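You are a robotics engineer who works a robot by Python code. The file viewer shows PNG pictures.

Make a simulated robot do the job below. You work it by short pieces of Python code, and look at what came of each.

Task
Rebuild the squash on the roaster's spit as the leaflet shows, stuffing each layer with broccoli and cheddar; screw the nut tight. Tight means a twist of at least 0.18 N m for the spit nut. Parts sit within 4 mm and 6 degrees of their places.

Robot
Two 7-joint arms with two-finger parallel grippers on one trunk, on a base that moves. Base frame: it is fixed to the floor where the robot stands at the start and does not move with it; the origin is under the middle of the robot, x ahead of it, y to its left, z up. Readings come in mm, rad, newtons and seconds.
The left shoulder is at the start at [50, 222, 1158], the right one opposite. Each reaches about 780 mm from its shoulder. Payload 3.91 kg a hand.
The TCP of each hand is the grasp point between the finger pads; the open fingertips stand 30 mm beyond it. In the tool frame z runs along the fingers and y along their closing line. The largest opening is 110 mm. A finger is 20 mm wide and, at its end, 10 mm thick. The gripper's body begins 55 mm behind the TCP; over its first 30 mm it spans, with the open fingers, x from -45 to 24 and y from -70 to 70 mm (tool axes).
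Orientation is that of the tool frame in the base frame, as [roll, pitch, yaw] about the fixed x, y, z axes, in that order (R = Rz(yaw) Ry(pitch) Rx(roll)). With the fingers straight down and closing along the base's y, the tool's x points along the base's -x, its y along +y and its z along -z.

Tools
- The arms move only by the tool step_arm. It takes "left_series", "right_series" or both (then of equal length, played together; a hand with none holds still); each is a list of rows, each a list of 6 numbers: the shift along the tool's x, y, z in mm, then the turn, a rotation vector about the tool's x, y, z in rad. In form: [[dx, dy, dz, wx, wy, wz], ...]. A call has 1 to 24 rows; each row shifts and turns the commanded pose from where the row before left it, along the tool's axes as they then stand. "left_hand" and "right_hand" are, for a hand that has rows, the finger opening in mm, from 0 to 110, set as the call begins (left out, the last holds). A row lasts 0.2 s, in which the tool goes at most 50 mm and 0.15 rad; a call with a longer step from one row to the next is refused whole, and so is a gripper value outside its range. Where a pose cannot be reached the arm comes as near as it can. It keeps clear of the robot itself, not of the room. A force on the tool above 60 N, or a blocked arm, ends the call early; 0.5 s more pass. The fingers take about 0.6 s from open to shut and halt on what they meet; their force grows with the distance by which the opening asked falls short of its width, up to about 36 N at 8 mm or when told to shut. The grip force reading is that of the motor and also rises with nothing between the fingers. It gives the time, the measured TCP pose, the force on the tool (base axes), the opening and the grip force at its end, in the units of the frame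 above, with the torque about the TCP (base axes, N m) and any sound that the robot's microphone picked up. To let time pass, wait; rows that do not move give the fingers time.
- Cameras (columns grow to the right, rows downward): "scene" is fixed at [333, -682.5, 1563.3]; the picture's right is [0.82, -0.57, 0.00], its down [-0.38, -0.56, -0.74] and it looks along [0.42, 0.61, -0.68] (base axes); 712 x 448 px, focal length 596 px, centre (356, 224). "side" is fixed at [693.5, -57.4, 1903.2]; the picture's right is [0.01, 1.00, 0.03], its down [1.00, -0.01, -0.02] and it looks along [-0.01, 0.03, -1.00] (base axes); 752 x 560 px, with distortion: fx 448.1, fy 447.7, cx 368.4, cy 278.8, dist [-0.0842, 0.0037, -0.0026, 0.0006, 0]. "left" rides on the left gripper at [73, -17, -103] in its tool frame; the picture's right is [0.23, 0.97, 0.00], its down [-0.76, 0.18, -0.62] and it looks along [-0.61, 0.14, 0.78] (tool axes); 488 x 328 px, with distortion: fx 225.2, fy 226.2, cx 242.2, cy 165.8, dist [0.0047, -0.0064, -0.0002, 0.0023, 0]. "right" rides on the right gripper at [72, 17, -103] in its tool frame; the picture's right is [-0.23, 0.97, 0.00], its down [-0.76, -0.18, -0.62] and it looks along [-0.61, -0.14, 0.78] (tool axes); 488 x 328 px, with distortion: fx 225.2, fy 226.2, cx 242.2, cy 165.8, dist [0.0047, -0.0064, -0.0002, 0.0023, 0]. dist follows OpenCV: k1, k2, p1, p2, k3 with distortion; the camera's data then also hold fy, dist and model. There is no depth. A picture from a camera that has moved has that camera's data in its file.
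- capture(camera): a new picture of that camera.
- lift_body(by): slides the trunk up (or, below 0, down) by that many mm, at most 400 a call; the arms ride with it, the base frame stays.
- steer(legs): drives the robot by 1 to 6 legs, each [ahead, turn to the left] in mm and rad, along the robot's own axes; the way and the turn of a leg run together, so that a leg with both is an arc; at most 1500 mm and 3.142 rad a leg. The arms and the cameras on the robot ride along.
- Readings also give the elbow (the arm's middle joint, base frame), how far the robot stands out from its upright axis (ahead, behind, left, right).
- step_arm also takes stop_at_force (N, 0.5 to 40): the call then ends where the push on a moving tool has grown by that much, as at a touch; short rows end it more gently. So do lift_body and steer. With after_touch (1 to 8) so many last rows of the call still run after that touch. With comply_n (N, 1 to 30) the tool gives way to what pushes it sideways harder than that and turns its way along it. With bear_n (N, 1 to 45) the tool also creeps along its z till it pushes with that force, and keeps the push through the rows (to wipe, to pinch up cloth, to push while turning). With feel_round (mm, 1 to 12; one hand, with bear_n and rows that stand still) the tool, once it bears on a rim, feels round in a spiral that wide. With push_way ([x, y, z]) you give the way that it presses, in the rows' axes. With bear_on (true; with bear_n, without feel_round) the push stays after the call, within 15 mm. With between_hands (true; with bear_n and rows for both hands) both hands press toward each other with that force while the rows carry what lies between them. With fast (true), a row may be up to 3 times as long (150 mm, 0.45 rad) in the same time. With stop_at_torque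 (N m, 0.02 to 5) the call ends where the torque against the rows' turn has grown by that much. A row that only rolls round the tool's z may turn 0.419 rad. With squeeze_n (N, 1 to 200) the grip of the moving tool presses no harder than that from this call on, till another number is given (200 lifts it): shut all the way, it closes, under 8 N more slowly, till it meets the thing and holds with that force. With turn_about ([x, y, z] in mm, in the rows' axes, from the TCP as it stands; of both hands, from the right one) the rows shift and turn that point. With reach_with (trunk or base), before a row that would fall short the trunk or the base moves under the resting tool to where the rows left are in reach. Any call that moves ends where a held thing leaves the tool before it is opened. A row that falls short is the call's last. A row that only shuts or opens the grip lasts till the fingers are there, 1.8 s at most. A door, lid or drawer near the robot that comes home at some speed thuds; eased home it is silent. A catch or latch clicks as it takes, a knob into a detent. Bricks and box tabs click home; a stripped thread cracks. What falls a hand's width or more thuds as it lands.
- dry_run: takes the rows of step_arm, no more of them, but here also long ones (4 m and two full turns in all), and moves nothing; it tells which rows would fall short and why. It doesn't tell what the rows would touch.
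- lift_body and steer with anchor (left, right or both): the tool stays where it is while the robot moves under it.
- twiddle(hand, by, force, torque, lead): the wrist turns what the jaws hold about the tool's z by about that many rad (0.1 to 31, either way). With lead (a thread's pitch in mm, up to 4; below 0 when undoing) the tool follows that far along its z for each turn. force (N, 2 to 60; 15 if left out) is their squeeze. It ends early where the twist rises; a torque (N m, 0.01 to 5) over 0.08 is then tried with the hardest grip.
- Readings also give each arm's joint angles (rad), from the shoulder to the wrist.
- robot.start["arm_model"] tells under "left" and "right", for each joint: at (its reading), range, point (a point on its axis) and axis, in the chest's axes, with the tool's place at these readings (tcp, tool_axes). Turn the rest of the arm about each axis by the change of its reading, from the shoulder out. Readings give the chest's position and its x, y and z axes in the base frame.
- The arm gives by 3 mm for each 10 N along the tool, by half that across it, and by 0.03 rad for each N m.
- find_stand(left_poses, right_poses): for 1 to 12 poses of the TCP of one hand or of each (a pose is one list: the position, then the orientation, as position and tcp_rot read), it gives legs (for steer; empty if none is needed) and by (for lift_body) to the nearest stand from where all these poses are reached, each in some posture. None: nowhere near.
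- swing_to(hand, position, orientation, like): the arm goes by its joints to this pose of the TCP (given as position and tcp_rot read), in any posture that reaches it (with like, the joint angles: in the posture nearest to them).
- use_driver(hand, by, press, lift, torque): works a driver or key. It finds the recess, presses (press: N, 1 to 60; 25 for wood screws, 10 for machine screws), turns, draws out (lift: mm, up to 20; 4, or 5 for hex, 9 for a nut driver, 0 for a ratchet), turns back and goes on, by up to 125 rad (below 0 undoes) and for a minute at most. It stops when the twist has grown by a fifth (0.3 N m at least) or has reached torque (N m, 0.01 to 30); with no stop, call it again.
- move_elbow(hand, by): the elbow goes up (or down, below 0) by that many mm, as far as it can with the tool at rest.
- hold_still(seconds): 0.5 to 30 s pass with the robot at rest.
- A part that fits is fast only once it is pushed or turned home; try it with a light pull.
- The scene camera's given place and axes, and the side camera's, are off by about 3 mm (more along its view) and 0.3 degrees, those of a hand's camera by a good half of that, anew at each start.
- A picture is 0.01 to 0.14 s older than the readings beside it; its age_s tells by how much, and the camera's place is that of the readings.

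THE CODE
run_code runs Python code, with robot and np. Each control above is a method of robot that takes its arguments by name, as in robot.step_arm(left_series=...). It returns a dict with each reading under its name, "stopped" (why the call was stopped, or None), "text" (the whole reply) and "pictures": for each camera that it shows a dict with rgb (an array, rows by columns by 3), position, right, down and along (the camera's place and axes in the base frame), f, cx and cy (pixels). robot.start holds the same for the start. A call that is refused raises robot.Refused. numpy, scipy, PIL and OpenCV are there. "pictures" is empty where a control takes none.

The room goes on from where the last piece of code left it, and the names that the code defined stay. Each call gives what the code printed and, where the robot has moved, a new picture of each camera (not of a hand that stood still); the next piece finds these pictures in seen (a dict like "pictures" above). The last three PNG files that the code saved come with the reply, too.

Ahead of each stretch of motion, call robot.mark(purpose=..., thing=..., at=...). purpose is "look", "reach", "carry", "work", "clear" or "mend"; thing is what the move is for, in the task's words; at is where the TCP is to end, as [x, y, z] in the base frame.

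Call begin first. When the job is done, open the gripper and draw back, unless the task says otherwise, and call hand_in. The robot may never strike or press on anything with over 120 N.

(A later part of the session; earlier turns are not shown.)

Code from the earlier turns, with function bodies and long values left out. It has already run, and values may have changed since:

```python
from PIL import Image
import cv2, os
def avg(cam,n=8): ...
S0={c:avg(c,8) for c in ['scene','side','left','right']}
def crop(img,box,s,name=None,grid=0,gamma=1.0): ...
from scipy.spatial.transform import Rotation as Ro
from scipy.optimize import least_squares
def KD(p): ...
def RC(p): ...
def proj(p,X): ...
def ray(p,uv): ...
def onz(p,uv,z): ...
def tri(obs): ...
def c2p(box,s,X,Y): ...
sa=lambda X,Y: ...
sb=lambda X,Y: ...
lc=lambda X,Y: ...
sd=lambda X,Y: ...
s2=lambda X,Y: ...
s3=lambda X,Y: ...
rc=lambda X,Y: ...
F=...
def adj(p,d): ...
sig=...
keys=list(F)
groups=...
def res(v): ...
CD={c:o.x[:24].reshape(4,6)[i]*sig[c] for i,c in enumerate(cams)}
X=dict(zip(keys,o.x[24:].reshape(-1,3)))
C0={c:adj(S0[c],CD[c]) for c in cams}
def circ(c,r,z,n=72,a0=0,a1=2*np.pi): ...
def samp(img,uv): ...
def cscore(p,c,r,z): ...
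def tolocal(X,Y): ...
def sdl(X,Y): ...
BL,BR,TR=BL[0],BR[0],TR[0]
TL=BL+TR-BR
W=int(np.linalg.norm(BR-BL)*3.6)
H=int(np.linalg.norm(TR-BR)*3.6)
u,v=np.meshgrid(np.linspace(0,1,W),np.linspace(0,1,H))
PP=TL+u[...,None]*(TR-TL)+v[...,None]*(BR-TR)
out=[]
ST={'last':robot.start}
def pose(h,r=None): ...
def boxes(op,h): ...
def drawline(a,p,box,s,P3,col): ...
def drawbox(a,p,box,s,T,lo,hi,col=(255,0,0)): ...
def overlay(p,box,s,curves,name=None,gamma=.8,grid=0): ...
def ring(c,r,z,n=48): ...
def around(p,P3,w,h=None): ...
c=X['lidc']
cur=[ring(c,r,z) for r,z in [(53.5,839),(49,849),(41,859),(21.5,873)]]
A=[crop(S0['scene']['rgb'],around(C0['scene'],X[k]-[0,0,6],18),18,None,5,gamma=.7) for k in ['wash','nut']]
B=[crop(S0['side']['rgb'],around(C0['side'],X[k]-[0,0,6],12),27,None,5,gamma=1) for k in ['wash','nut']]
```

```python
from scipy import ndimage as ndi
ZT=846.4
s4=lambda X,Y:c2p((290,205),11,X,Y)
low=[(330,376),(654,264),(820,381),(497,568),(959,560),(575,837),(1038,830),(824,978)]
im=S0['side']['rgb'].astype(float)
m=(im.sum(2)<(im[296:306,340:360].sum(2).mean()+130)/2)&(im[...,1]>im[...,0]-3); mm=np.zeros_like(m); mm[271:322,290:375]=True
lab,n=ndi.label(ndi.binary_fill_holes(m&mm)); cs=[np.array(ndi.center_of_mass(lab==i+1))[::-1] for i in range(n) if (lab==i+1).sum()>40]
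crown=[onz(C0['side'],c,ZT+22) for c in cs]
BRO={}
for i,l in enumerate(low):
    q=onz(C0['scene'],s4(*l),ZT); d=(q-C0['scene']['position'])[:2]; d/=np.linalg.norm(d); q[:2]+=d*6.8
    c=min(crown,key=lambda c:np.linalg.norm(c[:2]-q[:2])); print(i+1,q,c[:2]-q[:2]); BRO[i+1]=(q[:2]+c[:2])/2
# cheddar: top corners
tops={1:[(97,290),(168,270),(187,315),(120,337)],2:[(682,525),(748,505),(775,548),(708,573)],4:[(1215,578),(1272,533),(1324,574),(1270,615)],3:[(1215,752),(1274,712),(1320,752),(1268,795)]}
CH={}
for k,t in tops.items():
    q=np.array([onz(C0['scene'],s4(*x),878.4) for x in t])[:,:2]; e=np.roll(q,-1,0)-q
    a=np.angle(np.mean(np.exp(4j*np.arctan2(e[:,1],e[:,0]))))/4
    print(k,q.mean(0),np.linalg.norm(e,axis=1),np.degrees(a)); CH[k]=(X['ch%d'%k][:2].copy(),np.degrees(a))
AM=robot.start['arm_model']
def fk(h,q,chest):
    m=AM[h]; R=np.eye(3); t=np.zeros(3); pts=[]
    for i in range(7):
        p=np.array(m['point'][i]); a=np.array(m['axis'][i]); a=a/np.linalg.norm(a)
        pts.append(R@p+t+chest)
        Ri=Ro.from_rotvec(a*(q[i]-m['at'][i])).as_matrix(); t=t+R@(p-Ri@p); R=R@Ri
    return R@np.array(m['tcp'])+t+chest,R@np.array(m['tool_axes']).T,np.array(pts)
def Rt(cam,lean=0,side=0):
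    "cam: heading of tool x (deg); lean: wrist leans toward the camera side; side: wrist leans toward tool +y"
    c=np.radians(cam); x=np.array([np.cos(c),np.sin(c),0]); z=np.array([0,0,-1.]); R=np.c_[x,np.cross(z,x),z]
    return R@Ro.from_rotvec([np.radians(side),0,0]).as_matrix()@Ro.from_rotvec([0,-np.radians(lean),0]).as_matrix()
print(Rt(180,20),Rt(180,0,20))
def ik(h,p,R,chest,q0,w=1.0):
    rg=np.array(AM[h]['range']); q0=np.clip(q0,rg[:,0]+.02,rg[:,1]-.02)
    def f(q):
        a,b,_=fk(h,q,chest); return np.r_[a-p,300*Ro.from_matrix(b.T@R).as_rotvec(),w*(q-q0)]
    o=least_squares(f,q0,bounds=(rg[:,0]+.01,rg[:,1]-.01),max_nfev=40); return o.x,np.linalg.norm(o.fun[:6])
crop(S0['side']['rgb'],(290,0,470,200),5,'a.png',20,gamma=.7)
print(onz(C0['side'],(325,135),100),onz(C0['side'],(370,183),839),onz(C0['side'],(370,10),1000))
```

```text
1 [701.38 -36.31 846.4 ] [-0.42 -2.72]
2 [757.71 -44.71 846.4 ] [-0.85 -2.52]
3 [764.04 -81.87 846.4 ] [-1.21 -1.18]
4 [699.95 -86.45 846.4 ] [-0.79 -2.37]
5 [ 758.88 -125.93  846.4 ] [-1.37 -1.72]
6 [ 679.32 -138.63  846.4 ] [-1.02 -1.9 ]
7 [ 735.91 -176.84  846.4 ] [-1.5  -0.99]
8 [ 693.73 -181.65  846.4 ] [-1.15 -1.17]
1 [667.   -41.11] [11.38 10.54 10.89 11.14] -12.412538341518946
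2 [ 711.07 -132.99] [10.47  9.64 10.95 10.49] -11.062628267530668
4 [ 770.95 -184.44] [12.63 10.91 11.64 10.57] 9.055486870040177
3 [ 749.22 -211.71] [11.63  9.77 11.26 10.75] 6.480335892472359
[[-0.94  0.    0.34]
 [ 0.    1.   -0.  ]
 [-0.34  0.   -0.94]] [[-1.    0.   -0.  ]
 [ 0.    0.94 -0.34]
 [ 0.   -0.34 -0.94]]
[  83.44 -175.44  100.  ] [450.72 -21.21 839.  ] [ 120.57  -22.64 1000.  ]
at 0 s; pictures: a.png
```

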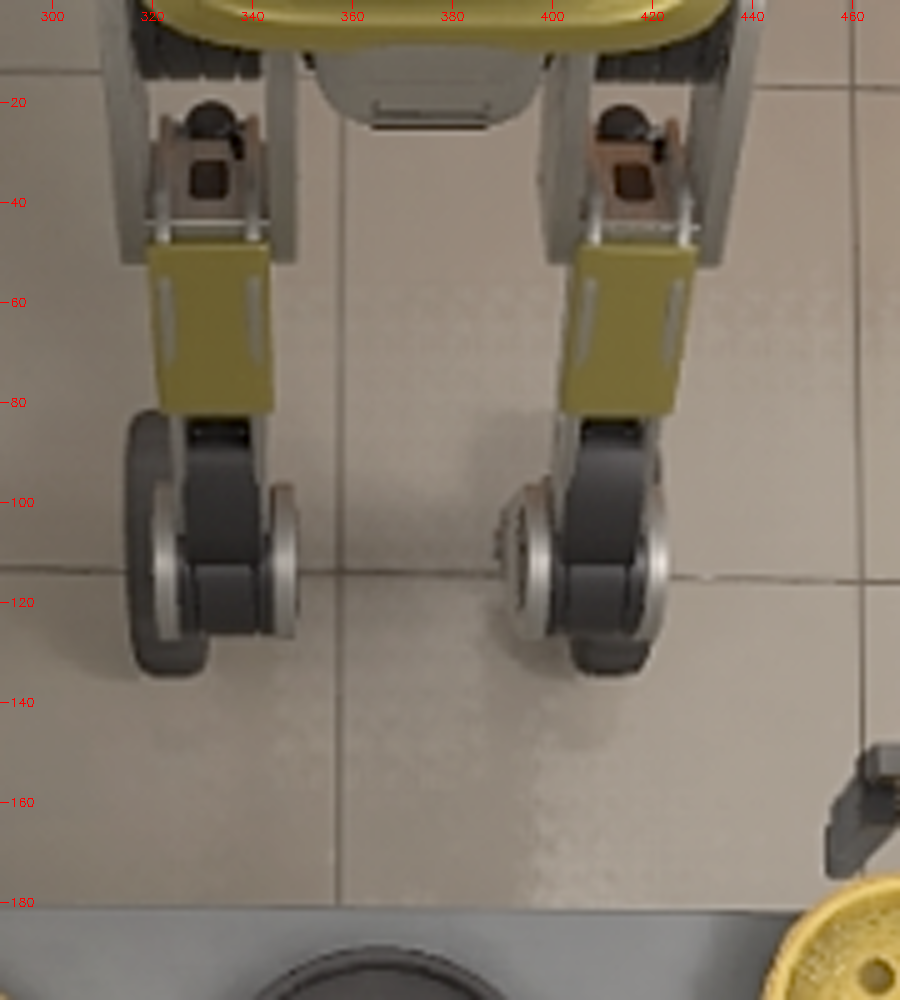

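```python
from scipy.interpolate import PchipInterpolator as PCH, CubicSpline
from scipy.spatial.transform import Slerp
ZB=839.5
SP=X['spitb'][:2].copy(); ZR=847.3; ZS=1060.4
prof=CubicSpline([0,17,40,80,120,160,170,180,194],[41,52,61,69.3,65.5,53.5,49,41.5,21.5])
LAY={1:dict(c=X['L1c'][:2].copy(),a=62.7,fl=16.7,ri=52.5,rf=43.5),2:dict(c=X['Bc'][:2].copy(),a=81.6,fl=14.5,ri=60.5,rf=57),
     3:dict(c=X['Ac'][:2].copy(),a=8.0,fl=13.7,ri=57.5,rf=60.5),4:dict(c=X['L4c'][:2].copy(),a=13.9,fl=14.8,ri=45,rf=54)}
def laypoly(k):
    z=np.linspace(0,40 if k<5 else 34,6); P=[(0,0)]+[(float(prof(40*(k-1)+t)),t) for t in z]
    if k<5: L=LAY[k]; P+=[(L['ri'],40),(L['rf'],L['fl']),(0,L['fl'])]
    else: P+=[(0,34)]
    return np.array(P,float)
def sdpoly(Q,P):
    d=np.full(len(Q),1e9); ins=np.zeros(len(Q),bool)
    for i in range(len(P)):
        a,b=P[i],P[(i+1)%len(P)]; e=b-a; w=Q-a
        if not(a[0]==0 and b[0]==0): d=np.minimum(d,np.linalg.norm(w-np.clip(w@e/(e@e),0,1)[:,None]*e,axis=1))
        if a[1]!=b[1]: ins^=((a[1]>Q[:,1])!=(b[1]>Q[:,1]))&(Q[:,0]<a[0]+(Q[:,1]-a[1])*e[0]/e[1])
    return np.where(ins,-d,d)
cyl=lambda r,h:np.array([(0,0),(r,0),(r,h),(0,h)],float)
BROP=np.array([(0,0),(7,0),(7,12),(13.5,17),(13.5,25),(7,31),(0,32)],float)
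OB={}
for k in LAY: OB['L%d'%k]=(np.r_[LAY[k]['c'],ZB],laypoly(k))
OB['lid']=(np.r_[X['lidc'][:2],ZB],laypoly(5))
OB['spit']=(np.r_[SP,ZR],cyl(4.5,ZS-ZR)); OB['roaster']=(np.r_[SP,ZB],np.array([(0,0),(85,0),(85,21),(78,21),(78,7.8),(0,7.8)],float))
for k in BRO: OB['b%d'%k]=(np.r_[BRO[k],ZT],BROP)
for k in CH: OB['c%d'%k]=(np.r_[CH[k][0],ZT],cyl(7.5,32))
OB['washer']=(np.r_[X['wash'][:2],ZB],np.array([(0,0),(20,0),(20,2),(8.5,2),(8.5,8),(0,8)],float)); OB['nut']=(np.r_[X['nut'][:2],ZB],cyl(15,25))
for i,uv in enumerate([(185,290),(186,327),(152,289),(152,326)]): OB['cup%d'%i]=(np.r_[onz(C0['side'],uv,885)[:2],ZB],cyl(32,50))
OB['pegs']=(np.r_[onz(C0['side'],(180,370),900)[:2],ZB],cyl(60,100))
def sdbox(Q,lo,hi):
    d=np.maximum(lo-Q,Q-hi); return np.linalg.norm(np.maximum(d,0),axis=1)+np.minimum(d.max(1),0)
e1=(BL-BR)/np.linalg.norm(BL-BR); e2=(TR-BR); e2-=e1*(e1@e2); e2/=np.linalg.norm(e2); LF=np.c_[e1,e2,np.cross(e1,e2)]
def boxpts(lo,hi,st):
    ax=[np.linspace(l,h,max(2,int(np.ceil((h-l)/st))+1)) for l,h in zip(lo,hi)]; G=np.stack(np.meshgrid(*ax),-1).reshape(-1,3)
    return G[((G==lo)|(G==hi)).any(1)]
def boxes(op,h):
    g=op/2; B=[]
    for s in (1,-1):
        for (x,t,z0,z1) in [(10,10,9,30),(10,15,-42,9),(14,16,-55,-42)]:
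            B.append((np.array([-x,min(s*g,s*(g+t)),z0],float),np.array([x,max(s*g,s*(g+t)),z1],float)))
    B.append((np.array([-23,-55,-102.]),np.array([23,55,-55.])))
    B.append((np.array([-45,-17,-100.]),np.array([-23,17,-60.])))
    y=17 if h=='right' else -17
    B.append((np.array([60,y-22,-138.]),np.array([105,y+22,-90.])))
    B.append((np.array([35,y-15,-135.]),np.array([62,y+12,-108.])))
    return B
def hpts(op,h):
    B=boxes(op,h); P=[boxpts(lo,hi,3.4 if i<6 else 6) for i,(lo,hi) in enumerate(B)]
    for z in np.arange(-235,-100,8.): P.append(circ((0,0),44,z,30))
    return np.vstack(P)
def clear(h,p,R,op,skip=(),extra=None,n=3):
    Q=hpts(op,h)
    if extra is not None: Q=np.vstack([Q,extra])
    Q=p+Q@R.T; out={'table':Q[:,2].min()-ZB,'leaflet':sdbox((Q-BR)@LF,np.array([0,0,-2]),np.array([420,300,2])).min(),'tray':sdbox(Q,np.array([653,-222,830]),np.array([784,-7,ZT])).min()}
    for k,(c,P) in OB.items():
        if k in skip: continue
        q=np.c_[np.linalg.norm(Q[:,:2]-c[:2],axis=1),Q[:,2]-c[2]]; m=(q[:,0]<P[:,0].max()+40)&(q[:,1]<P[:,1].max()+40)
        if m.any(): out[k]=sdpoly(q[m],P).min()
    return [(k,round(float(v),1)) for k,v in sorted(out.items(),key=lambda x:x[1]) if k not in skip][:n]
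def u2(a): return np.array([np.cos(np.radians(a)),np.sin(np.radians(a)),0])
def tcp_from(pt,R,d=25): return np.array(pt,float)-R[:,2]*d
def laygrip(k,c,z0,rho,cam,slope,lean=0,depth=18):
    "wall pinch at heading rho; slope>0 flares outward"
    R=Rt(cam); side=slope*np.sign(R[:,1]@u2(rho)); R=Rt(cam,lean,side)
    rtop=(LAY[k]['ri']+float(prof(40*k)))/2
    mid=np.r_[c,z0+40-depth/2]+u2(rho)*(rtop-depth/2*np.tan(np.radians(slope)))
    return mid-R[:,2]*(30-depth/2/np.cos(np.radians(lean))),R
key=[]
key+=[('right','L1 pick',*laygrip(1,LAY[1]['c'],ZB,210,120,21),22),('right','L1 put',*laygrip(1,SP,ZR,207,117,21),22)]
key+=[('left','L2 pick',*laygrip(2,LAY[2]['c'],ZB,130,40,7),22),('left','L2 put',*laygrip(2,SP,ZR+40,108,18,7),22)]
for h,a in [('right',-60),('right',180),('left',60),('left',-180)]:
    R=Rt(a,20); key.append((h,'pocket %d'%a,tcp_from(np.r_[SP,ZR+29]+26.5*u2(a),R),R,32))
for h,nm,p,R,op in key:
    best=None
    for q0 in [AM[h]['at'],[.5,1.3,0,1.6,0,1,0]]:
        q0=np.array(q0,float)
        for j7 in (-2,0,2):
            q0[6]=j7; q,e=ik(h,p,R,np.array([200,0,1158.]),q0,.5)
            if best is None or e<best[1]-.1: best=(q,e)
    print(h,nm,p,best[0],round(best[1],1),clear(h,p,R,op))
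```

```text
right L1 pick [ 680.33 -370.49  890.11] [-0.95  2.16  0.35  1.67 -1.11  0.54 -1.83] 0.0 [('L1', 5.8), ('table', 15.1), ('cup0', 34.4)]
right L1 put [500.29 -61.07 897.91] [ 1.14  0.61 -1.55  2.42 -2.33  1.58 -0.28] 0.0 [('roaster', 7.8), ('table', 22.9), ('spit', 24.7)]
left L2 pick [465.14 263.64 891.34] [ 1.48  1.47 -1.86  2.5  -1.91  1.23  1.77] 0.0 [('L2', 5.4), ('table', 19.5), ('leaflet', 288.3)]
left L2 put [533.97  29.64 939.14] [ 1.58  0.47 -1.69  2.1  -1.67  1.36  1.95] 0.0 [('spit', 14.0), ('table', 67.3), ('tray', 122.3)]
right pocket -60 [572.   -63.82 899.79] [ 0.93  0.55 -1.05  1.88 -1.77  1.65  2.21] 0.0 [('spit', 8.8), ('roaster', 20.9), ('table', 28.7)]
right pocket 180 [519.43 -33.46 899.79] [ 1.06  0.38 -1.45  2.25 -2.35  1.86 -1.44] 0.0 [('spit', 8.8), ('roaster', 20.9), ('table', 28.7)]
left pocket 60 [572.    -3.11 899.79] [ 1.73  0.35 -2.03  1.78 -1.21  0.9   2.27] 0.0 [('spit', 8.8), ('roaster', 20.9), ('table', 28.7)]
left pocket -180 [519.43 -33.46 899.79] [ 1.68  0.05 -1.94  2.06 -1.96  1.36 -1.05] 0.0 [('spit', 8.8), ('roaster', 20.9), ('table', 28.7)]
at 0 s; pictures: none, as the robot has not moved
```

```python
CHEST=np.array([175,0,1158.])
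def reach(h,p,R,chest=None):
    chest=CHEST if chest is None else chest
    w=p-R[:,2]*190; return np.linalg.norm(w-chest-np.array([50,222 if h=='left' else -222,0]))
for rho in (210,220,225,230,235):
    p,R=laygrip(1,LAY[1]['c'],ZB,rho,rho-90,21); print(rho,clear('right',p,R,24,skip=('L1','table')))
def scan(h,name,cams,gone,op,zc,lean=20):
    out=[]
    for a in cams:
        R=Rt(a,lean); p=tcp_from(np.r_[OB[name][0][:2],ZT+zc],R)
        c=clear(h,p,R,op,skip=tuple(gone)+(name,'table','tray'),n=1)[0]; out.append('%d:%s %.0f r%.0f'%(a,c[0],c[1],reach(h,p,R)))
    print(h,name,' | '.join(out))
gone=['L1']
order=[('right','c3'),('right','b8'),('left','b1'),('left','b2'),('right','b7'),('right','c4'),('right','c2'),('right','b5'),('left','b4'),('left','b6'),('right','b3'),('right','c1')]
for h,n in order:
    if n[0]=='c': scan(h,n,[CH[int(n[1])][1]+k*90 for k in (-1,0,1,2)],gone,22,24)
    else: scan(h,n,range(-90,200,30) if h=='right' else range(-180,91,30),gone,36,21)
    gone.append(n)
```

```text
210 [('cup0', 34.4), ('tray', 126.4), ('leaflet', 252.3)]
220 [('cup0', 19.3), ('tray', 131.5), ('leaflet', 256.7)]
225 [('cup0', 11.7), ('tray', 134.0), ('leaflet', 258.6)]
230 [('cup0', 4.5), ('tray', 136.3), ('leaflet', 260.4)]
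235 [('cup0', -1.6), ('cup2', 47.0), ('tray', 138.6)]
right c3 -83:c4 6 r543 | 6:b7 0 r604 | 96:c4 4 r530 | 186:b7 0 r459
right b8 -90:b7 0 r478 | -60:b7 -2 r513 | -30:b7 8 r539 | 0:b6 2 r550 | 30:b6 3 r545 | 60:b7 1 r523 | 90:b7 0 r490 | 120:b7 -1 r452 | 150:b6 8 r421 | 180:b6 1 r406
left b1 -180:spit -4 r487 | -150:b4 6 r516 | -120:c1 -1 r553 | -90:c1 -1 r588 | -60:c1 -3 r613 | -30:leaflet 5 r622 | 0:leaflet 6 r614 | 30:b4 8 r591 | 60:c1 2 r556 | 90:c1 -1 r519
left b2 -180:b3 -5 r539 | -150:b3 -6 r566 | -120:b3 3 r603 | -90:leaflet 13 r639 | -60:b3 9 r665 | -30:leaflet -2 r675 | 0:b3 -5 r668 | 30:b3 -6 r645 | 60:b3 4 r611 | 90:leaflet 13 r574
right b7 -90:c4 0 r519 | -60:c4 1 r554 | -30:c4 12 r581 | 0:b5 10 r592 | 30:leaflet -2 r586 | 60:c4 -1 r565 | 90:c4 0 r531 | 120:c4 5 r494 | 150:b5 13 r462 | 180:c2 8 r448
right c4 -80:b5 34 r565 | 9:b5 24 r626 | 99:leaflet 28 r552 | 189:b5 23 r482
right c2 -101:b6 -4 r480 | -11:b6 6 r570 | 78:b6 -4 r532 | 168:b6 5 r435
right b5 -90:leaflet 16 r541 | -60:b3 11 r578 | -30:b3 1 r606 | 0:b3 3 r621 | 30:leaflet -2 r618 | 60:leaflet -2 r598 | 90:leaflet 14 r566 | 120:b3 10 r529 | 150:b3 1 r496 | 180:b3 3 r478
left b4 -180:b6 10 r514 | -150:c1 17 r545 | -120:c1 19 r582 | -90:b3 22 r616 | -60:b6 12 r639 | -30:leaflet 12 r646 | 0:leaflet 7 r636 | 30:c1 18 r610 | 60:c1 13 r574 | 90:b3 20 r537
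left b6 -180:leaflet 103 r532 | -150:leaflet 102 r565 | -120:leaflet 91 r602 | -90:leaflet 88 r635 | -60:leaflet 87 r655 | -30:leaflet 67 r659 | 0:leaflet 25 r646 | 30:leaflet 39 r617 | 60:leaflet 81 r581 | 90:roaster 54 r545
right b3 -90:leaflet 7 r550 | -60:leaflet 7 r587 | -30:leaflet 9 r617 | 0:leaflet -2 r634 | 30:leaflet -2 r634 | 60:leaflet -2 r616 | 90:leaflet 7 r586 | 120:leaflet 9 r548 | 150:leaflet 15 r514 | 180:leaflet 25 r493
right c1 -102:roaster 6 r448 | -12:roaster 17 r546 | 77:roaster 8 r529 | 167:spit -3 r427
at 0 s; pictures: none, as the robot has not moved
```

```python
pieces=[k for k in OB if k[0] in 'bc' and len(k)==2]
TAB={}
for h in ('left','right'):
  for lean in (20,0):
    for n in pieces:
        if n[0]=='c':
            if h=='left': continue
            cams=[CH[int(n[1])][1]+k*90 for k in (-1,0,1,2)]; op=21; zc=25
        else: cams=range(-90,200,10) if h=='right' else range(-180,91,10); op=35; zc=21
        for a in cams:
            R=Rt(a,lean); p=tcp_from(np.r_[OB[n][0][:2],ZT+zc],R); rr=reach(h,p,R)
            if rr>572: continue
            TAB.setdefault((h,lean,n),[]).append((a,dict(clear(h,p,R,op,skip=(n,'table','tray','L1'),n=40)),rr))
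slots=[('right','c',20,(135,180)),('right','b',20,(180,-60)),('left','b',20,(-180,60)),('left','b',20,(0,60)),('right','b',20,(-60,-60)),('right','c',20,(-60,180)),
       ('right','c',20,(150,180)),('right','b',20,(180,-60)),('left','b',20,(60,60)),('left','b',0,(0,60)),('right','b',0,(-60,-60)),('right','c',0,(-60,180))]
from functools import lru_cache
@lru_cache(None)
def solve(i,gone):
    if i==12: return 0,()
    h,t,lean,(a0,a1)=slots[i]; best=(1e9,())
    for n in pieces:
        if n[0]!=t or n in gone or (h,lean,n) not in TAB: continue
        opts=[]
        for a,d,rr in TAB[(h,lean,n)]:
            c=min(v-(6 if k in('leaflet','spit','roaster') else 0) for k,v in d.items() if k not in gone)
            opts.append((max(0,8-c)**2+0.02*(abs(a-a0)+abs(a-a1))+max(0,rr-555)*.1,a,c,rr))
        cst,a,c,rr=min(opts); s,seq=solve(i+1,gone|frozenset([n]))
        if cst+s<best[0]: best=(cst+s,((h,n,round(float(a),1),lean,round(c,1),round(rr)),)+seq)
    return best
s,seq=solve(0,frozenset()); print(s)
for x in seq: print(x)
```

```text
47.298115730690114
('right', 'c2', 168.9, 20, 5.8, 435)
('right', 'b7', 150.0, 20, 7.9, 462)
('left', 'b4', -180.0, 20, 9.0, 514)
('left', 'b6', 80.0, 20, 14.9, 556)
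('right', 'b5', -80.0, 20, 10.5, 554)
('right', 'c1', -12.4, 20, 8.3, 546)
('right', 'c3', 186.5, 20, 6.6, 459)
('right', 'b2', 120.0, 20, 9.0, 558)
('left', 'b3', -180.0, 20, 19.1, 563)
('left', 'b1', 0.0, 0, 28.3, 548)
('right', 'b8', -60.0, 0, 38.3, 476)
('right', 'c4', 9.1, 0, 43.2, 552)
at 0 s; pictures: none, as the robot has not moved
```

```python
def elbows(h,p,R,sw=(-15,10,35),chest=None):
    chest=CHEST if chest is None else chest
    sg=1 if h=='left' else -1; S=chest+np.array([50,222*sg,0]); W=p-R[:,2]*190; d=np.linalg.norm(W-S); u=(W-S)/d
    a=min((298**2-289**2+d*d)/(2*d),298); r=np.sqrt(max(298**2-a*a,0)); o=np.cross([0,0,1.],u)*sg; o/=np.linalg.norm(o); up=np.cross(u,o)*sg
    return W,[S+a*u+r*(np.cos(np.radians(s))*o+np.sin(np.radians(s))*up) for s in sw]
def armclear(h,p,R,sw=(-15,10,35)):
    W,E=elbows(h,p,R,sw); Q=np.vstack([np.linspace(W,e,30) for e in E])
    q=np.c_[np.linalg.norm(Q[:,:2]-SP,axis=1),Q[:,2]-ZR]
    return sdpoly(q,OB['spit'][1]).min()-50
for (h,lean,n),L in TAB.items():
    for a,d,rr in L:
        R=Rt(a,lean); p=tcp_from(np.r_[OB[n][0][:2],ZT+22],R); d['arm']=armclear(h,p,R)-8
solve.cache_clear()
s,seq=solve(0,frozenset()); print(s)
for x in seq:
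    R=Rt(x[2],x[3]); print(x,round(armclear(x[0],tcp_from(np.r_[OB[x[1]][0][:2],ZT+22],R),R)))
for h,nm,p,R,op in key: print(nm,round(armclear(h,p,R)))
```

```text
48.09811573069011
('right', 'c2', 168.9, 20, 5.8, 435) 66
('right', 'b7', 150.0, 20, 7.9, 462) 104
('left', 'b4', 80.0, 20, 17.8, 549) 73
('left', 'b6', 80.0, 20, 14.9, 556) 31
('right', 'b5', -80.0, 20, 10.5, 554) 180
('right', 'c1', -12.4, 20, 8.3, 546) 80
('right', 'c3', 186.5, 20, 6.6, 459) 168
('right', 'b2', 120.0, 20, 9.0, 558) 26
('left', 'b3', -180.0, 20, np.float64(11.6), 563) 20
('left', 'b1', 0.0, 0, 28.3, 548) 57
('right', 'b8', -60.0, 0, 38.3, 476) 150
('right', 'c4', 9.1, 0, 43.2, 552) 171
L1 pick 323
L1 put 75
L2 pick 278
L2 put 58
pocket -60 47
pocket 180 46
pocket 60 47
pocket -180 46
at 0 s; pictures: none, as the robot has not moved
```

```python
DG=np.diag([1,-1,-1.])
CAMD={'left':-180.,'right':180.}; OP={'left':110.,'right':110.}; LOG=[]
def par(p,R,near):
    c,s,l=Ro.from_matrix(R@DG).as_euler('ZXY',degrees=True); c+=360*round((near-c)/360); return np.r_[p,c,l,s]
def cur(h): return par(*pose(h),CAMD[h])
def unpar(w): return np.array(w[:3],float),Rt(w[3],w[4],w[5])
def W6(p,cam,lean=0,side=0): return np.r_[p,cam,lean,side].astype(float)
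def upd(r,show=True,hs=('left','right')):
    ST['last']=r; LOG.append({k:v for k,v in r.items() if k!='pictures'})
    for h in hs:
        CAMD[h]=cur(h)[3]
        if show: print(h,'pose',cur(h),'F',r[h+'_wrist_force'],'T',r[h+'_wrist_torque'],'op',r[h+'_opening'],'gf',r[h+'_gripper_force'],'q',np.round(r[h+'_joint angles'],2),'elb',r[h+'_elbow'])
    if show:
        print('t',r['t'],'stopped:',r['stopped'],'chest',r['chest position'])
        known=('t:','left_','right_','trunk travel','robot x','stands out','chest ')
        for l in r['text'].split('\n'):
            if not l.startswith(known): print('  >',l)
    return r
def mkpath(w0,wps,v=42,wmax=.135,blend=40,ease=True):
    P=[np.array(w0,float)]+[np.array(w,float) for w in wps]; D=[P[0]]
    for i in range(1,len(P)-1):
        a,b,c=P[i-1],P[i],P[i+1]; la=np.linalg.norm((b-a)[:3])+1e-6; lc=np.linalg.norm((c-b)[:3])+1e-6
        bl=blend[i-1] if np.ndim(blend) else blend
        A=b+(a-b)*min(bl/la,.5); C=b+(c-b)*min(bl/lc,.5)
        D+=list(np.linspace(D[-1],A,20)[1:])
        D+=[(1-t)**2*A+2*t*(1-t)*b+t*t*C for t in np.linspace(0,1,15)[1:]]
    D+=list(np.linspace(D[-1],P[-1],20)[1:]); D=np.array(D)
    Rs=Ro.from_matrix([unpar(w)[1] for w in D]); ang=(Rs[:-1].inv()*Rs[1:]).magnitude()
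    s=np.r_[0,np.cumsum(np.maximum(np.linalg.norm(np.diff(D[:,:3],axis=0),axis=1)/v,ang/wmax)+1e-9)]
    L=s[-1]
    n=1
    while True:
        k=np.arange(1,n+1); wt=np.minimum(1,np.minimum(k*.45,(n+1-k)*.35)) if ease else np.ones(n)
        if wt.sum()>=L-1e-6: break
        n+=1
    q=np.cumsum(wt)/wt.sum()*L
    return np.stack([np.interp(q,s,D[:,j]) for j in range(6)],1)
def torows(w0,path):
    p,R=unpar(w0); rows=[]
    for w in path:
        p2,R2=unpar(w); rows.append([float(x) for x in np.r_[R.T@(p2-p),Ro.from_matrix(R.T@R2).as_rotvec()]]); p,R=p2,R2
    return rows
def chk(h,w0,path,op,skip=(),extra=None):
    pts=np.vstack([w0,path]); worst={}
    for i in range(len(pts)-1):
        n=int(max(1,np.linalg.norm(pts[i+1,:3]-pts[i,:3])//12))
        for t in np.arange(1,n+1)/n:
            p,R=unpar(pts[i]+(pts[i+1]-pts[i])*t); o=op(i+t) if callable(op) else op
            for k,v in clear(h,p,R,o,skip,extra,4)+[('arm',round(float(armclear(h,p,R)),1))]:
                if v<worst.get(k,(1e9,))[0]: worst[k]=(v,i)
    return sorted(worst.items(),key=lambda x:x[1])[:5]
def go(h,wps,hand=None,skip=(),extra=None,dry=False,minc=1.0,v=42,wmax=.135,blend=40,ease=True,tail=0,show=True,**kw):
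    w0=cur(h); path=mkpath(w0,wps,v,wmax,blend,ease); rows=torows(w0,path)+[[0.]*6]*tail
    o0=ST['last'][h+'_opening']; o1=o0 if hand is None else hand
    c=chk(h,w0,path,lambda t:o0+np.clip(o1-o0,-30*max(t-1,0),40*t),skip,extra)
    if show: print(len(rows),'rows; clearance',c)
    if dry or c[0][1][0]<minc:
        if not dry: raise RuntimeError('too close %s'%c)
        print(robot.dry_run(**{h+'_series':rows[:24]})['text']); return path
    nch=int(np.ceil(len(rows)/24)); sz=int(np.ceil(len(rows)/nch))
    for i in range(0,len(rows),sz):
        a={h+'_series':rows[i:i+sz]}
        if hand is not None and i==0: a[h+'_hand']=float(hand)
        r=upd(robot.step_arm(**a,**kw),show,(h,))
        if r['stopped']: break
    if show: print('   err',cur(h)-path[-1])
    return r
robot.mark(purpose='reach',thing='bottom squash layer',at=[565,-256,1099])
r=upd(robot.steer(legs=[[175,0]])); print(r['text'])
```

```text
left pose [ 659.4   195.3  1107.4  -179.97    0.06   -0.09] F [0.1, 0.9, 0.2] T [-0.01, 0.01, -0.03] op 109.6 gf 0.1 q [ 1.88  0.68 -1.56  1.5  -1.34  1.79 -2.29] elb [458.4, 392.9, 1232.3]
right pose [ 566.8  -255.   1099.7   180.15    0.06    0.03] F [-0.8, -0.2, -0.5] T [0.0, -0.01, 0.0] op 109.9 gf 0.1 q [-0.44  2.38  0.56  1.94 -0.9   1.31 -2.46] elb [336.9, -418.9, 1352.1]
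t 1.8 stopped: None chest [177.6, 0.0, 1157.1]
t: 1.8
left_position: [659.4, 195.3, 1107.4]
left_tcp_rot: [3.14, 0.001, -3.141]
left_wrist_force: [0.1, 0.9, 0.2]
left_wrist_torque: [-0.01, 0.01, -0.03]
left_opening: 109.6
left_gripper_force: 0.1
left_joint angles: [1.878, 0.677, -1.56, 1.504, -1.342, 1.787, -2.286]
left_elbow: [458.4, 392.9, 1232.3]
right_position: [566.8, -255.0, 1099.7]
right_tcp_rot: [-3.141, 0.001, -3.139]
right_wrist_force: [-0.8, -0.2, -0.5]
right_wrist_torque: [0.0, -0.01, 0.0]
right_opening: 109.9
right_gripper_force: 0.1
right_joint angles: [-0.44, 2.377, 0.564, 1.936, -0.899, 1.311, -2.461]
right_elbow: [336.9, -418.9, 1352.1]
trunk travel left (down, up): [-400.0, 82.0]
robot x, y, heading: [178.3, -2.6, 0.002]
stands out: [530.0, 293.0, 456.0, 495.0]
chest position: [177.6, 0.0, 1157.1]
chest axes: [[1.0, 0.0014, -0.0003], [-0.0014, 1.0, 0.0], [0.0003, 0.0, 1.0]]
at 2 s; pictures: scene, right, left, side
```

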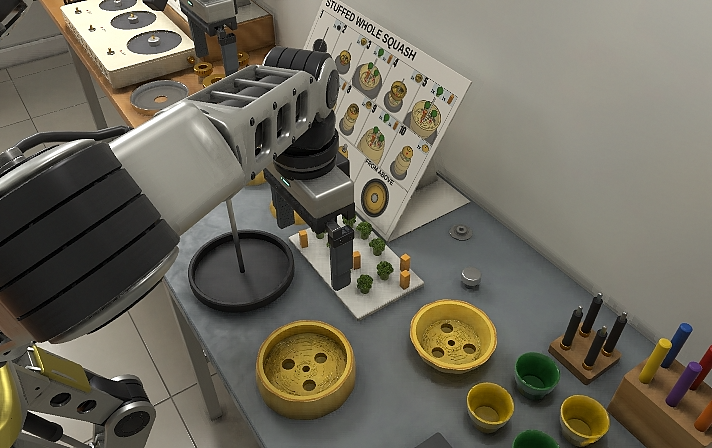

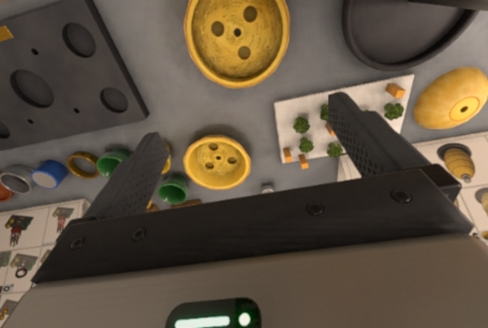

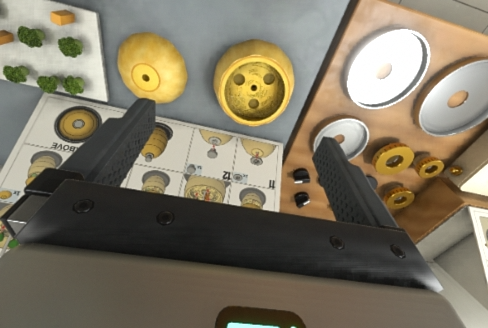

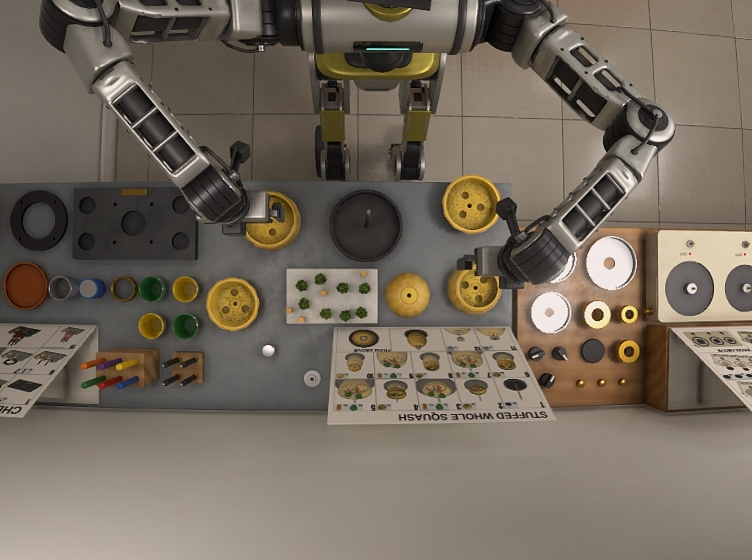

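```python
CHEST=np.array(ST['last']['chest position'])
def blob(p,P3,rmm,dark=True,ch=None,uv=None,k=1.7):
    uv=proj(p,P3)[0] if uv is None else np.array(uv,float)
    rp=rmm*p['f']/((np.array(P3)-p['position'])@RC(p))[2]; w=int(rp*k+3); S=4
    g=p['rgb'].astype(np.float32); g=g[...,:2].mean(2) if ch is None else g@np.array(ch,np.float32)
    if not dark: g=-g
    for it in range(2):
        x0,y0=int(round(uv[0]))-w,int(round(uv[1]))-w
        if x0<0 or y0<0 or x0+2*w>=g.shape[1] or y0+2*w>=g.shape[0]: return None
        a=cv2.resize(g[y0:y0+2*w+1,x0:x0+2*w+1],None,fx=S,fy=S,interpolation=cv2.INTER_LINEAR)
        yy,xx=np.mgrid[:a.shape[0],:a.shape[1]]; U=(xx+.5)/S-.5+x0; V=(yy+.5)/S-.5+y0; rr=np.hypot(U-uv[0],V-uv[1])
        bg=np.median(a[(rr>rp*1.3)&(rr<rp*k+2)]); fg=np.percentile(a[rr<rp*.6],50 if it else 20)
        lab,n=ndi.label(a<(bg+fg)/2); l=lab[rr<rp*.7]; l=l[l>0]
        if len(l)==0: return None
        m=ndi.binary_fill_holes(lab==np.bincount(l).argmax())
        if m[0].any() or m[-1].any() or m[:,0].any() or m[:,-1].any(): return None
        uv=np.array([U[m].mean(),V[m].mean()])
    return uv
RAD={k:(5 if k[-1]=='c' else 9) for k in keys if k[0] in 'LABl'}
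VIEWS=[(c,S0[c],{k:v[c] for k,v in F.items() if c in v}) for c in cams]
def cal(c,p): return adj(p,CD[c])
def addview(c,p,ks,man={},show=True):
    q=cal(c,p); o=dict(man)
    for k in ks:
        uv=blob(q,X[k],RAD[k])
        if uv is not None: o[k]=uv
    if show: print(c,{k:(uv-proj(q,X[k])[0]).round(1).tolist() for k,uv in o.items() if k in X})
    VIEWS.append((c,p,o))
def BA(show=True):
    global CD,X,C0
    ks=[k for k in X]; hv=[i for i,v in enumerate(VIEWS) if v[0] in('left','right')]; ns=np.array([.4,.4,.4,.001,.001,.001]); nh=len(hv)*6
    ix={k:i for i,k in enumerate(ks)}
    def res(v):
        D=v[:24].reshape(4,6); N=v[24:24+nh].reshape(-1,6); P=v[24+nh:].reshape(-1,3); r=[]
        for i,(c,p,o) in enumerate(VIEWS):
            d=D[cams.index(c)]*sig[c]+(N[hv.index(i)]*ns if i in hv else 0)
            r.append(((proj(adj(p,d),P[[ix[k] for k in o]])-np.array(list(o.values())))/.3).ravel())
        for g in groups:
            z=P[[ix[k] for k in g],2]; r.append((z-z.mean())/.3)
        r.append((P[ix['spitb']]-P[ix['spitt']])[:2]/.5)
        r=np.concatenate(r); r=np.sign(r)*np.sqrt(8*(np.sqrt(1+r*r/4)-1))
        return np.r_[r,v[:24+nh]]
    o=least_squares(res,np.r_[np.concatenate([CD[c]/sig[c] for c in cams]),np.zeros(nh),np.concatenate([X[k] for k in ks])])
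    CD={c:o.x[:24].reshape(4,6)[i]*sig[c] for i,c in enumerate(cams)}; Xo=X
    X=dict(zip(ks,o.x[24+nh:].reshape(-1,3))); C0={c:adj(S0[c],CD[c]) for c in cams}
    if show:
        for c in cams: print(c,CD[c][:3],np.degrees(CD[c][3:]))
        print('rms',np.sqrt(np.mean(o.fun**2))); print({k:X[k].round(1).tolist() for k in ks if k[-1]=='c' or k[:2] in('sp','ch','wa','nu') or k=='tr2'})
S1={c:avg(c,4) for c in ['left','right']}
addview('right',S1['right'],['Aa','Ab','Ac','Ad','L1a','L1b','L1c','L1d','lidc'])
addview('left',S1['left'],['L4a','L4b','L4c','L4d','lidc'])
overlay(cal('right',S1['right']),(170,0,488,200),4,[[X[k]] for k in X],'a.png',grid=20)
overlay(cal('left',S1['left']),(0,0,300,140),5,[[X[k]] for k in X],'b.png',grid=20)
BA()
```

```text
Traceback (most recent call last):
  File "code15", line 21, in <module>
    VIEWS=[(c,S0[c],{k:v[c] for k,v in F.items() if c in v}) for c in cams]
              ~~^^^
KeyError: np.float64(-83.51966410752765)
at 2 s; pictures: none, as the robot has not moved
```

```python
CAMS=['scene','side','left','right']
VIEWS=[(c,S0[c],{k:v[c] for k,v in F.items() if c in v}) for c in CAMS]
GROUPS=groups; SIG=sig
def cal(c,p): return adj(p,CD[c])
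def addview(c,p,ks,man={},show=True):
    q=cal(c,p); o=dict(man)
    for k in ks:
        uv=blob(q,X[k],RAD[k])
        if uv is not None: o[k]=uv
    if show: print(c,{k:(uv-proj(q,X[k])[0]).round(1).tolist() for k,uv in o.items() if k in X})
    VIEWS.append((c,p,o))
def BA(show=True):
    global CD,X,C0
    ks=[k for k in X]; hv=[i for i,v in enumerate(VIEWS) if v[0] in('left','right')]; ns=np.array([.4,.4,.4,.001,.001,.001]); nh=len(hv)*6
    ix={k:i for i,k in enumerate(ks)}
    def res(v):
        D=v[:24].reshape(4,6); N=v[24:24+nh].reshape(-1,6); P=v[24+nh:].reshape(-1,3); r=[]
        for i,(c,p,o) in enumerate(VIEWS):
            d=D[CAMS.index(c)]*SIG[c]+(N[hv.index(i)]*ns if i in hv else 0)
            r.append(((proj(adj(p,d),P[[ix[k] for k in o]])-np.array(list(o.values())))/.3).ravel())
        for g in GROUPS:
            z=P[[ix[k] for k in g],2]; r.append((z-z.mean())/.3)
        r.append((P[ix['spitb']]-P[ix['spitt']])[:2]/.5)
        r=np.concatenate(r); r=np.sign(r)*np.sqrt(8*(np.sqrt(1+r*r/4)-1))
        return np.r_[r,v[:24+nh]]
    o=least_squares(res,np.r_[np.concatenate([CD[c]/SIG[c] for c in CAMS]),np.zeros(nh),np.concatenate([X[k] for k in ks])])
    CD={c:o.x[:24].reshape(4,6)[i]*SIG[c] for i,c in enumerate(CAMS)}
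    X=dict(zip(ks,o.x[24+nh:].reshape(-1,3))); C0={c:adj(S0[c],CD[c]) for c in CAMS}
    if show:
        for c in CAMS: print(c,CD[c][:3],np.degrees(CD[c][3:]))
        print('rms',np.sqrt(np.mean(o.fun**2))); print({k:X[k].round(1).tolist() for k in ks if k[-1]=='c' or k[:2] in('sp','ch','wa','nu') or k=='tr2'})
S1={c:avg(c,4) for c in ['left','right']}
addview('right',S1['right'],['Aa','Ab','Ac','Ad','L1a','L1b','L1c','L1d','lidc'])
addview('left',S1['left'],['L4a','L4b','L4c','L4d','lidc'])
overlay(cal('right',S1['right']),(170,0,488,200),4,[[X[k]] for k in X],'a.png',grid=20)
overlay(cal('left',S1['left']),(0,0,300,140),5,[[X[k]] for k in X],'b.png',grid=20)
BA()
```

```text
right {'Aa': [1.3, 1.4], 'Ac': [1.3, 1.6], 'Ad': [1.1, 1.7], 'L1a': [1.2, 1.0], 'L1b': [1.1, 1.2], 'L1c': [1.1, 0.8], 'L1d': [1.3, 0.9], 'lidc': [0.4, 0.4]}
left {'L4c': [0.7, 1.2], 'lidc': [1.4, 1.1]}
scene [ 1.42  1.69 -3.23] [-0.22 -0.06  0.25]
side [-0.98  0.39  0.41] [-0.17  0.14 -0.15]
left [ 1.49 -0.78 -1.01] [0.03 0.13 0.03]
right [0.12 1.05 0.95] [-0.03  0.11 -0.02]
rms 0.4586024965108516
{'L4c': [704.0, 226.8, 851.7], 'lidc': [719.9, 65.4, 870.8], 'Bc': [508.3, 214.7, 851.2], 'spitb': [555.6, -32.6, 845.2], 'spitt': [555.5, -32.3, 1059.0], 'Ac': [542.1, -255.5, 850.7], 'L1c': [735.5, -339.9, 854.2], 'wash': [915.6, -163.4, 845.6], 'nut': [845.2, -262.1, 862.1], 'ch1': [668.3, -40.2, 876.4], 'ch2': [712.9, -131.7, 876.3], 'ch3': [751.5, -210.1, 876.4], 'ch4': [773.3, -182.9, 876.5], 'tr2': [654.5, -220.9, 844.2]}
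at 2 s; pictures: a.png, b.png
```

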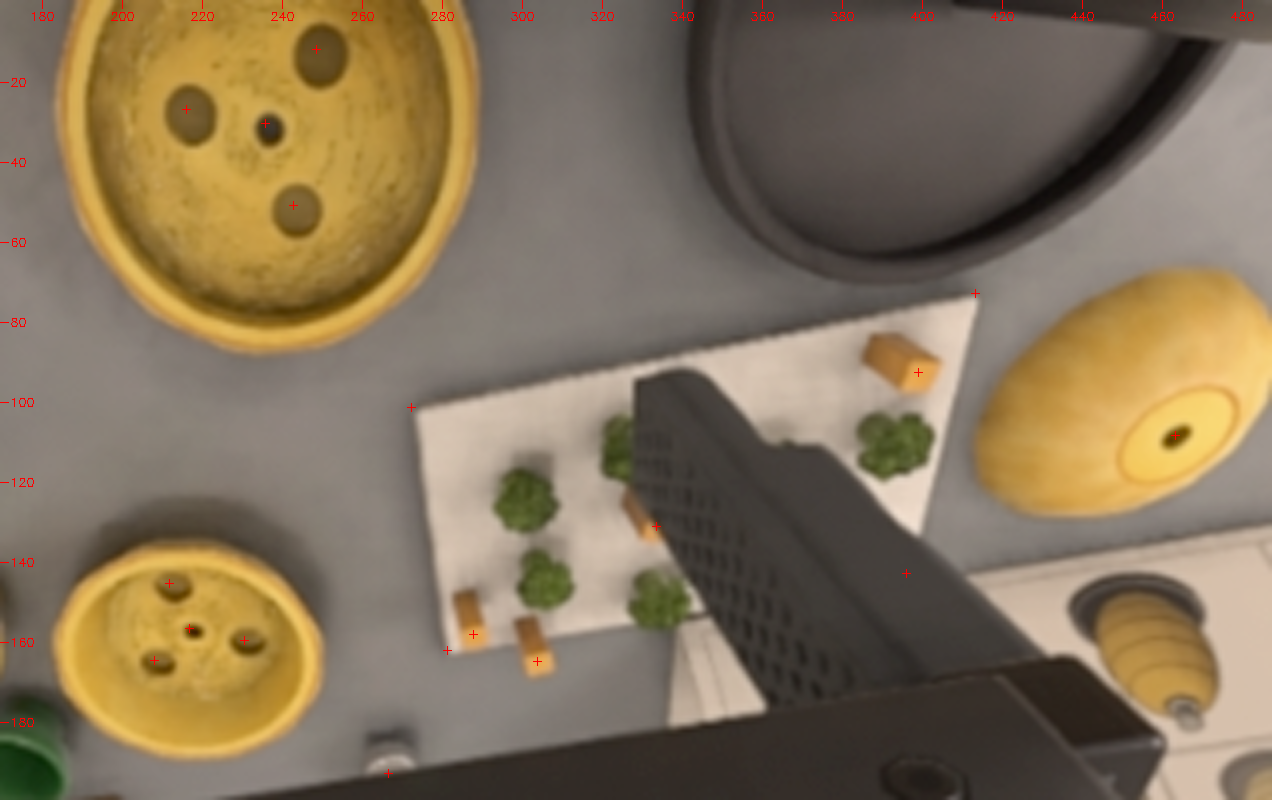

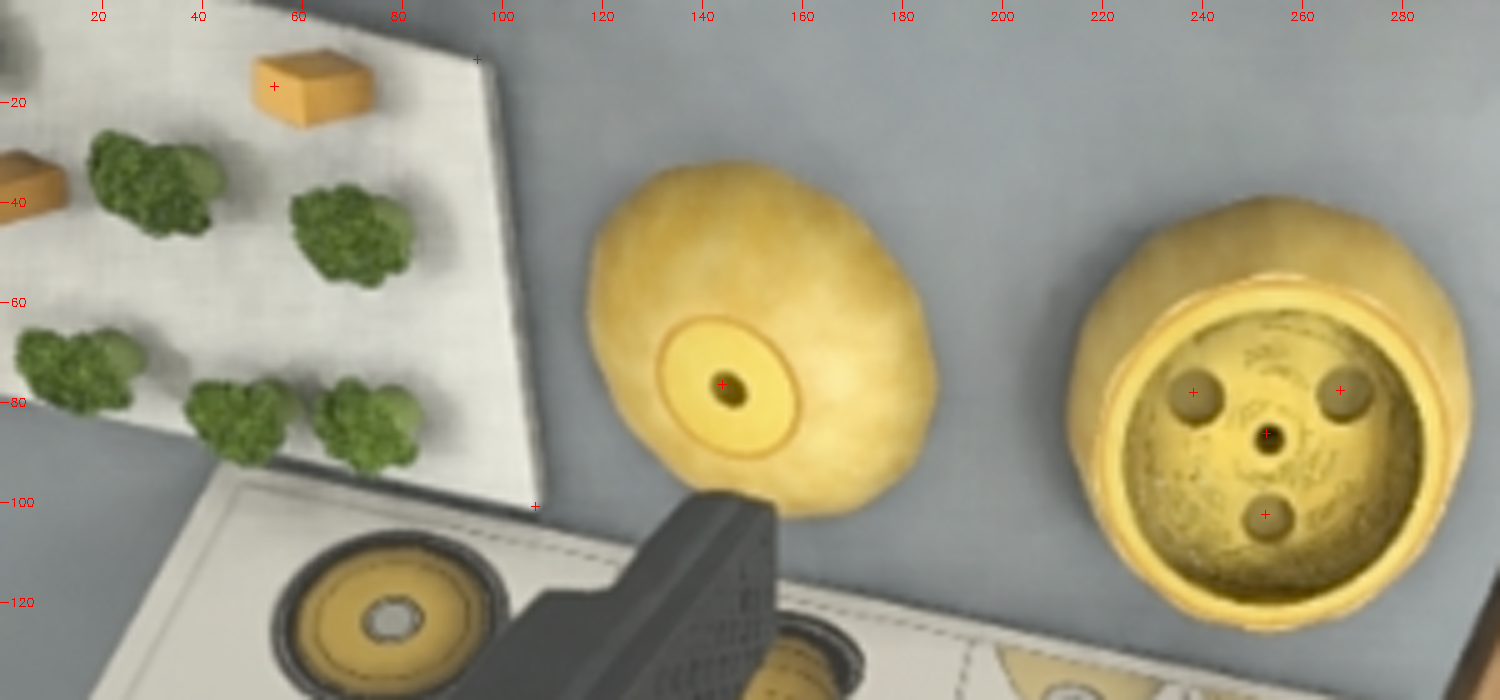

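```python
t1=lambda a,b:c2p((170,0),4,a,b); t2=lambda a,b:c2p((0,0),5,a,b)
VIEWS[-2][2].update({'Ab':t1(320,56),'tr2':t1(417,409),'tr1':t1(977,297),'tr3':t1(454,653),'ch1':t1(920,374),'ch3':t1(475,636),'ch4':t1(539,664)})
VIEWS[-1][2].update({'L4a':t2(1196,398),'L4b':t2(1346,394),'L4d':t2(1268,519),'tr1':t2(490,62),'tr4':t2(542,512)})
XREF={k:v.copy() for k,v in X.items()}
BROUV={k:(proj(adj(S0['side'],np.zeros(6)),np.r_[BRO[k],ZT])) for k in BRO}
BRO0={k:v.copy() for k,v in BRO.items()}
ORIG={'L1c':np.array([733.,-340.08,856.18]),'ch1':np.array([666.64,-41.26,878.42]),'ch2':np.array([710.84,-132.57,878.39]),'ch4':np.array([770.84,-183.77,878.55])}
PLACED=set()
def world():
    global ZB,ZT,ZR,ZS,SP
    ZT=np.mean([X['tr%d'%i][2] for i in (1,2,3,4)]); ZB=ZT-6.9; ZR=ZB+7.8; ZS=X['spitt'][2]; SP=(X['spitb'][:2]+X['spitt'][:2])/2
    sh=np.mean([X[k]-ORIG[k] for k in ('ch1','ch2','ch4')],0)[:2]
    new={'spit':np.r_[SP,ZR],'roaster':np.r_[SP,ZB],'lid':np.r_[X['lidc'][:2],ZB],'washer':np.r_[X['wash'][:2],ZB],'nut':np.r_[X['nut'][:2],ZB]}
    for k,n in zip((1,2,3,4),('L1c','Bc','Ac','L4c')): LAY[k]['c']=X[n][:2].copy(); new['L%d'%k]=np.r_[X[n][:2],ZB]
    for k in BRO0: new['b%d'%k]=np.r_[BRO0[k]+sh,ZT]
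    for k in CH: new['c%d'%k]=np.r_[X['ch%d'%k][:2],ZT]
    for k,v in new.items():
        if k in OB and k not in PLACED: OB[k]=(v,OB[k][1])
    print('ZB',round(ZB,1),'SP',SP,'ZS',round(ZS,1))
BA(); world()
pG,RG=laygrip(1,LAY[1]['c'],ZB,222,132,21)
wG=par(pG,RG,132); wH=wG.copy(); wH[:3]-=RG[:,2]*45
wA=wG.copy(); wA[:3]-=RG[:,2]*110
print(wG,clear('right',pG,RG,24))
go('right',[wA,wH],hand=24,dry=True)
robot.mark(purpose='reach',thing='bottom squash layer',at=list(pG))
r=go('right',[wA,wH],hand=24)
```

```text
scene [ 1.2   1.78 -3.07] [-0.21 -0.06  0.26]
side [-0.86  0.11  0.82] [-0.17  0.14 -0.15]
left [ 1.31 -0.85 -0.9 ] [0.04 0.14 0.01]
right [0.24 1.23 0.8 ] [ 0.01  0.11 -0.04]
rms 0.5227457501880427
{'L4c': [703.8, 226.5, 852.1], 'lidc': [719.6, 65.4, 871.1], 'Bc': [508.2, 214.6, 851.5], 'spitb': [555.5, -32.5, 845.4], 'spitt': [555.3, -32.2, 1059.0], 'Ac': [541.9, -255.4, 850.8], 'L1c': [735.3, -339.7, 854.2], 'wash': [915.3, -163.2, 845.7], 'nut': [844.9, -261.9, 862.2], 'ch1': [667.9, -40.1, 876.5], 'ch2': [712.7, -131.5, 876.5], 'ch3': [751.1, -210.2, 876.5], 'ch4': [773.1, -183.0, 876.6], 'tr2': [654.2, -220.3, 843.8]}
ZB 836.9 SP [555.38 -32.36] ZS 1059.0
[ 690.1  -380.41  887.52  132.      0.    -21.  ] [('L1', 6.8), ('table', 14.7), ('cup0', 15.2)]
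10 rows; clearance [('cup0', (16.3, 9)), ('L1', (26.1, 9)), ('table', (56.7, 9)), ('tray', (155.4, 9)), ('arm', (273.6, 0))]
every row is in reach
10 rows; clearance [('cup0', (16.3, 9)), ('L1', (26.1, 9)), ('table', (56.7, 9)), ('tray', (155.4, 9)), ('arm', (273.6, 0))]
right pose [ 677.8  -393.1   929.1   131.77   -0.18  -20.83] F [0.5, -0.4, 0.1] T [-0.02, -0.04, -0.02] op 23.8 gf 0.1 q [-0.95  2.12  0.47  1.5  -0.91  0.77 -2.26] elb [371.2, -472.5, 1238.1]
t 4.2 stopped: None chest [178.0, -0.1, 1157.0]
  > right joints allow a turn about the tool's z of: [5.934, -0.873]
   err [-0.32 -1.9  -0.43 -0.23 -0.18  0.17]
at 4 s; pictures: scene, right, side
```

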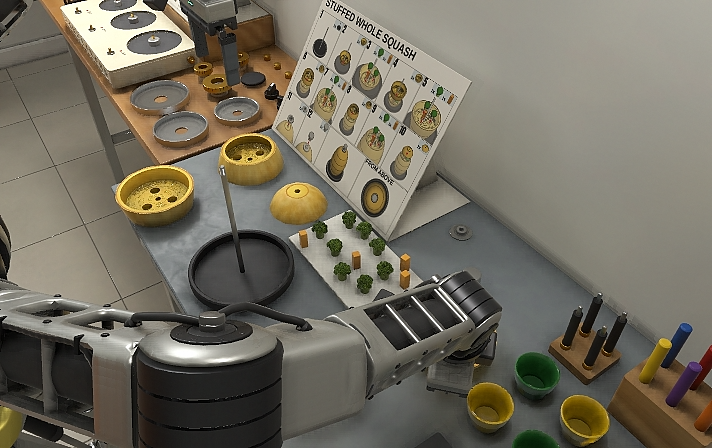

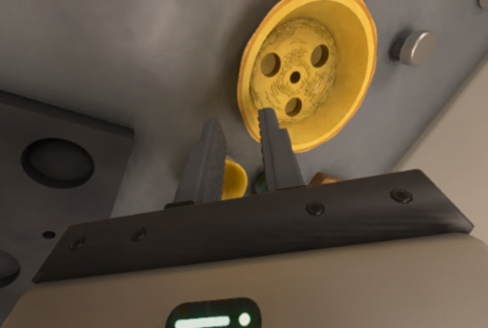

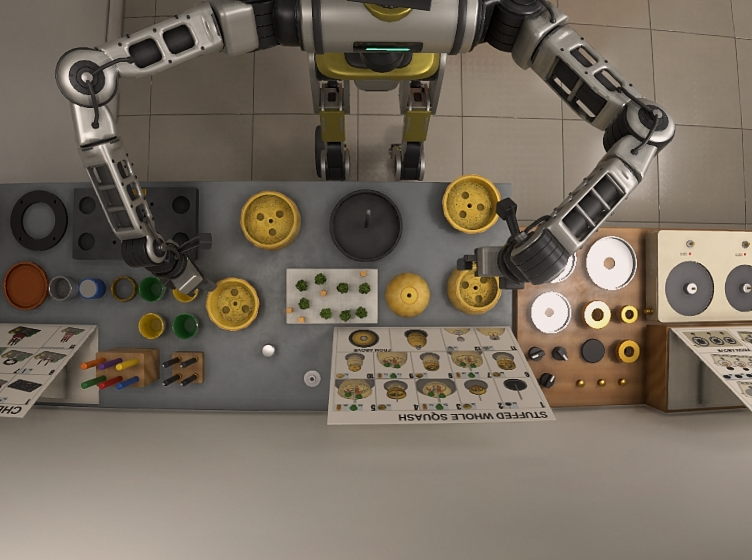

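```python
p=avg('right',4)
addview('right',p,['L1a','L1b','L1c','L1d'])
BA(); world()
q=cal('right',p); c=X['L1c']
cur_=[ring(c,52.5,ZB+40),ring(c,61,ZB+40),ring(c,43.5,c[2]),ring(c,5,c[2])]+[ring(X[k],9,c[2]) for k in('L1a','L1b','L1d')]+[ring(X['L1a'],9,c[2]-8)]+[ring(X['nut'],15,X['nut'][2])]
a=overlay(q,(190,0,450,170),5,cur_)
for lo,hi in boxes(ST['last']['right_opening'],'right')[:6]: drawbox(a,q,(190,0,450,170),5,pose('right'),lo,hi,(0,255,255))
Image.fromarray(a).save('a.png'); crop(p['rgb'],(190,0,450,170),5,'b.png')
```

```text
right {'L1a': [2.0, -1.4], 'L1b': [2.3, -0.6], 'L1c': [2.0, -0.5], 'L1d': [2.3, -1.2]}
scene [ 1.72  1.22 -2.32] [-0.18 -0.05  0.19]
side [-0.93  0.36  0.88] [-0.2   0.14 -0.19]
left [ 0.89 -0.29 -0.9 ] [-0.    0.13 -0.03]
right [-0.04  1.98  1.17] [-0.07  0.17 -0.05]
rms 0.5238417862720904
{'L4c': [704.4, 226.1, 853.0], 'lidc': [720.3, 65.2, 872.1], 'Bc': [509.0, 214.1, 852.2], 'spitb': [556.4, -32.8, 846.3], 'spitt': [556.1, -32.4, 1059.6], 'Ac': [543.0, -255.4, 851.7], 'L1c': [736.3, -339.7, 855.4], 'wash': [915.9, -163.1, 846.9], 'nut': [845.7, -261.8, 863.4], 'ch1': [668.7, -40.3, 877.5], 'ch2': [713.5, -131.6, 877.5], 'ch3': [751.9, -210.2, 877.6], 'ch4': [773.9, -183.0, 877.7], 'tr2': [655.2, -220.3, 844.9]}
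ZB 837.9 SP [556.24 -32.62] ZS 1059.6
at 4 s; pictures: a.png, b.png
```

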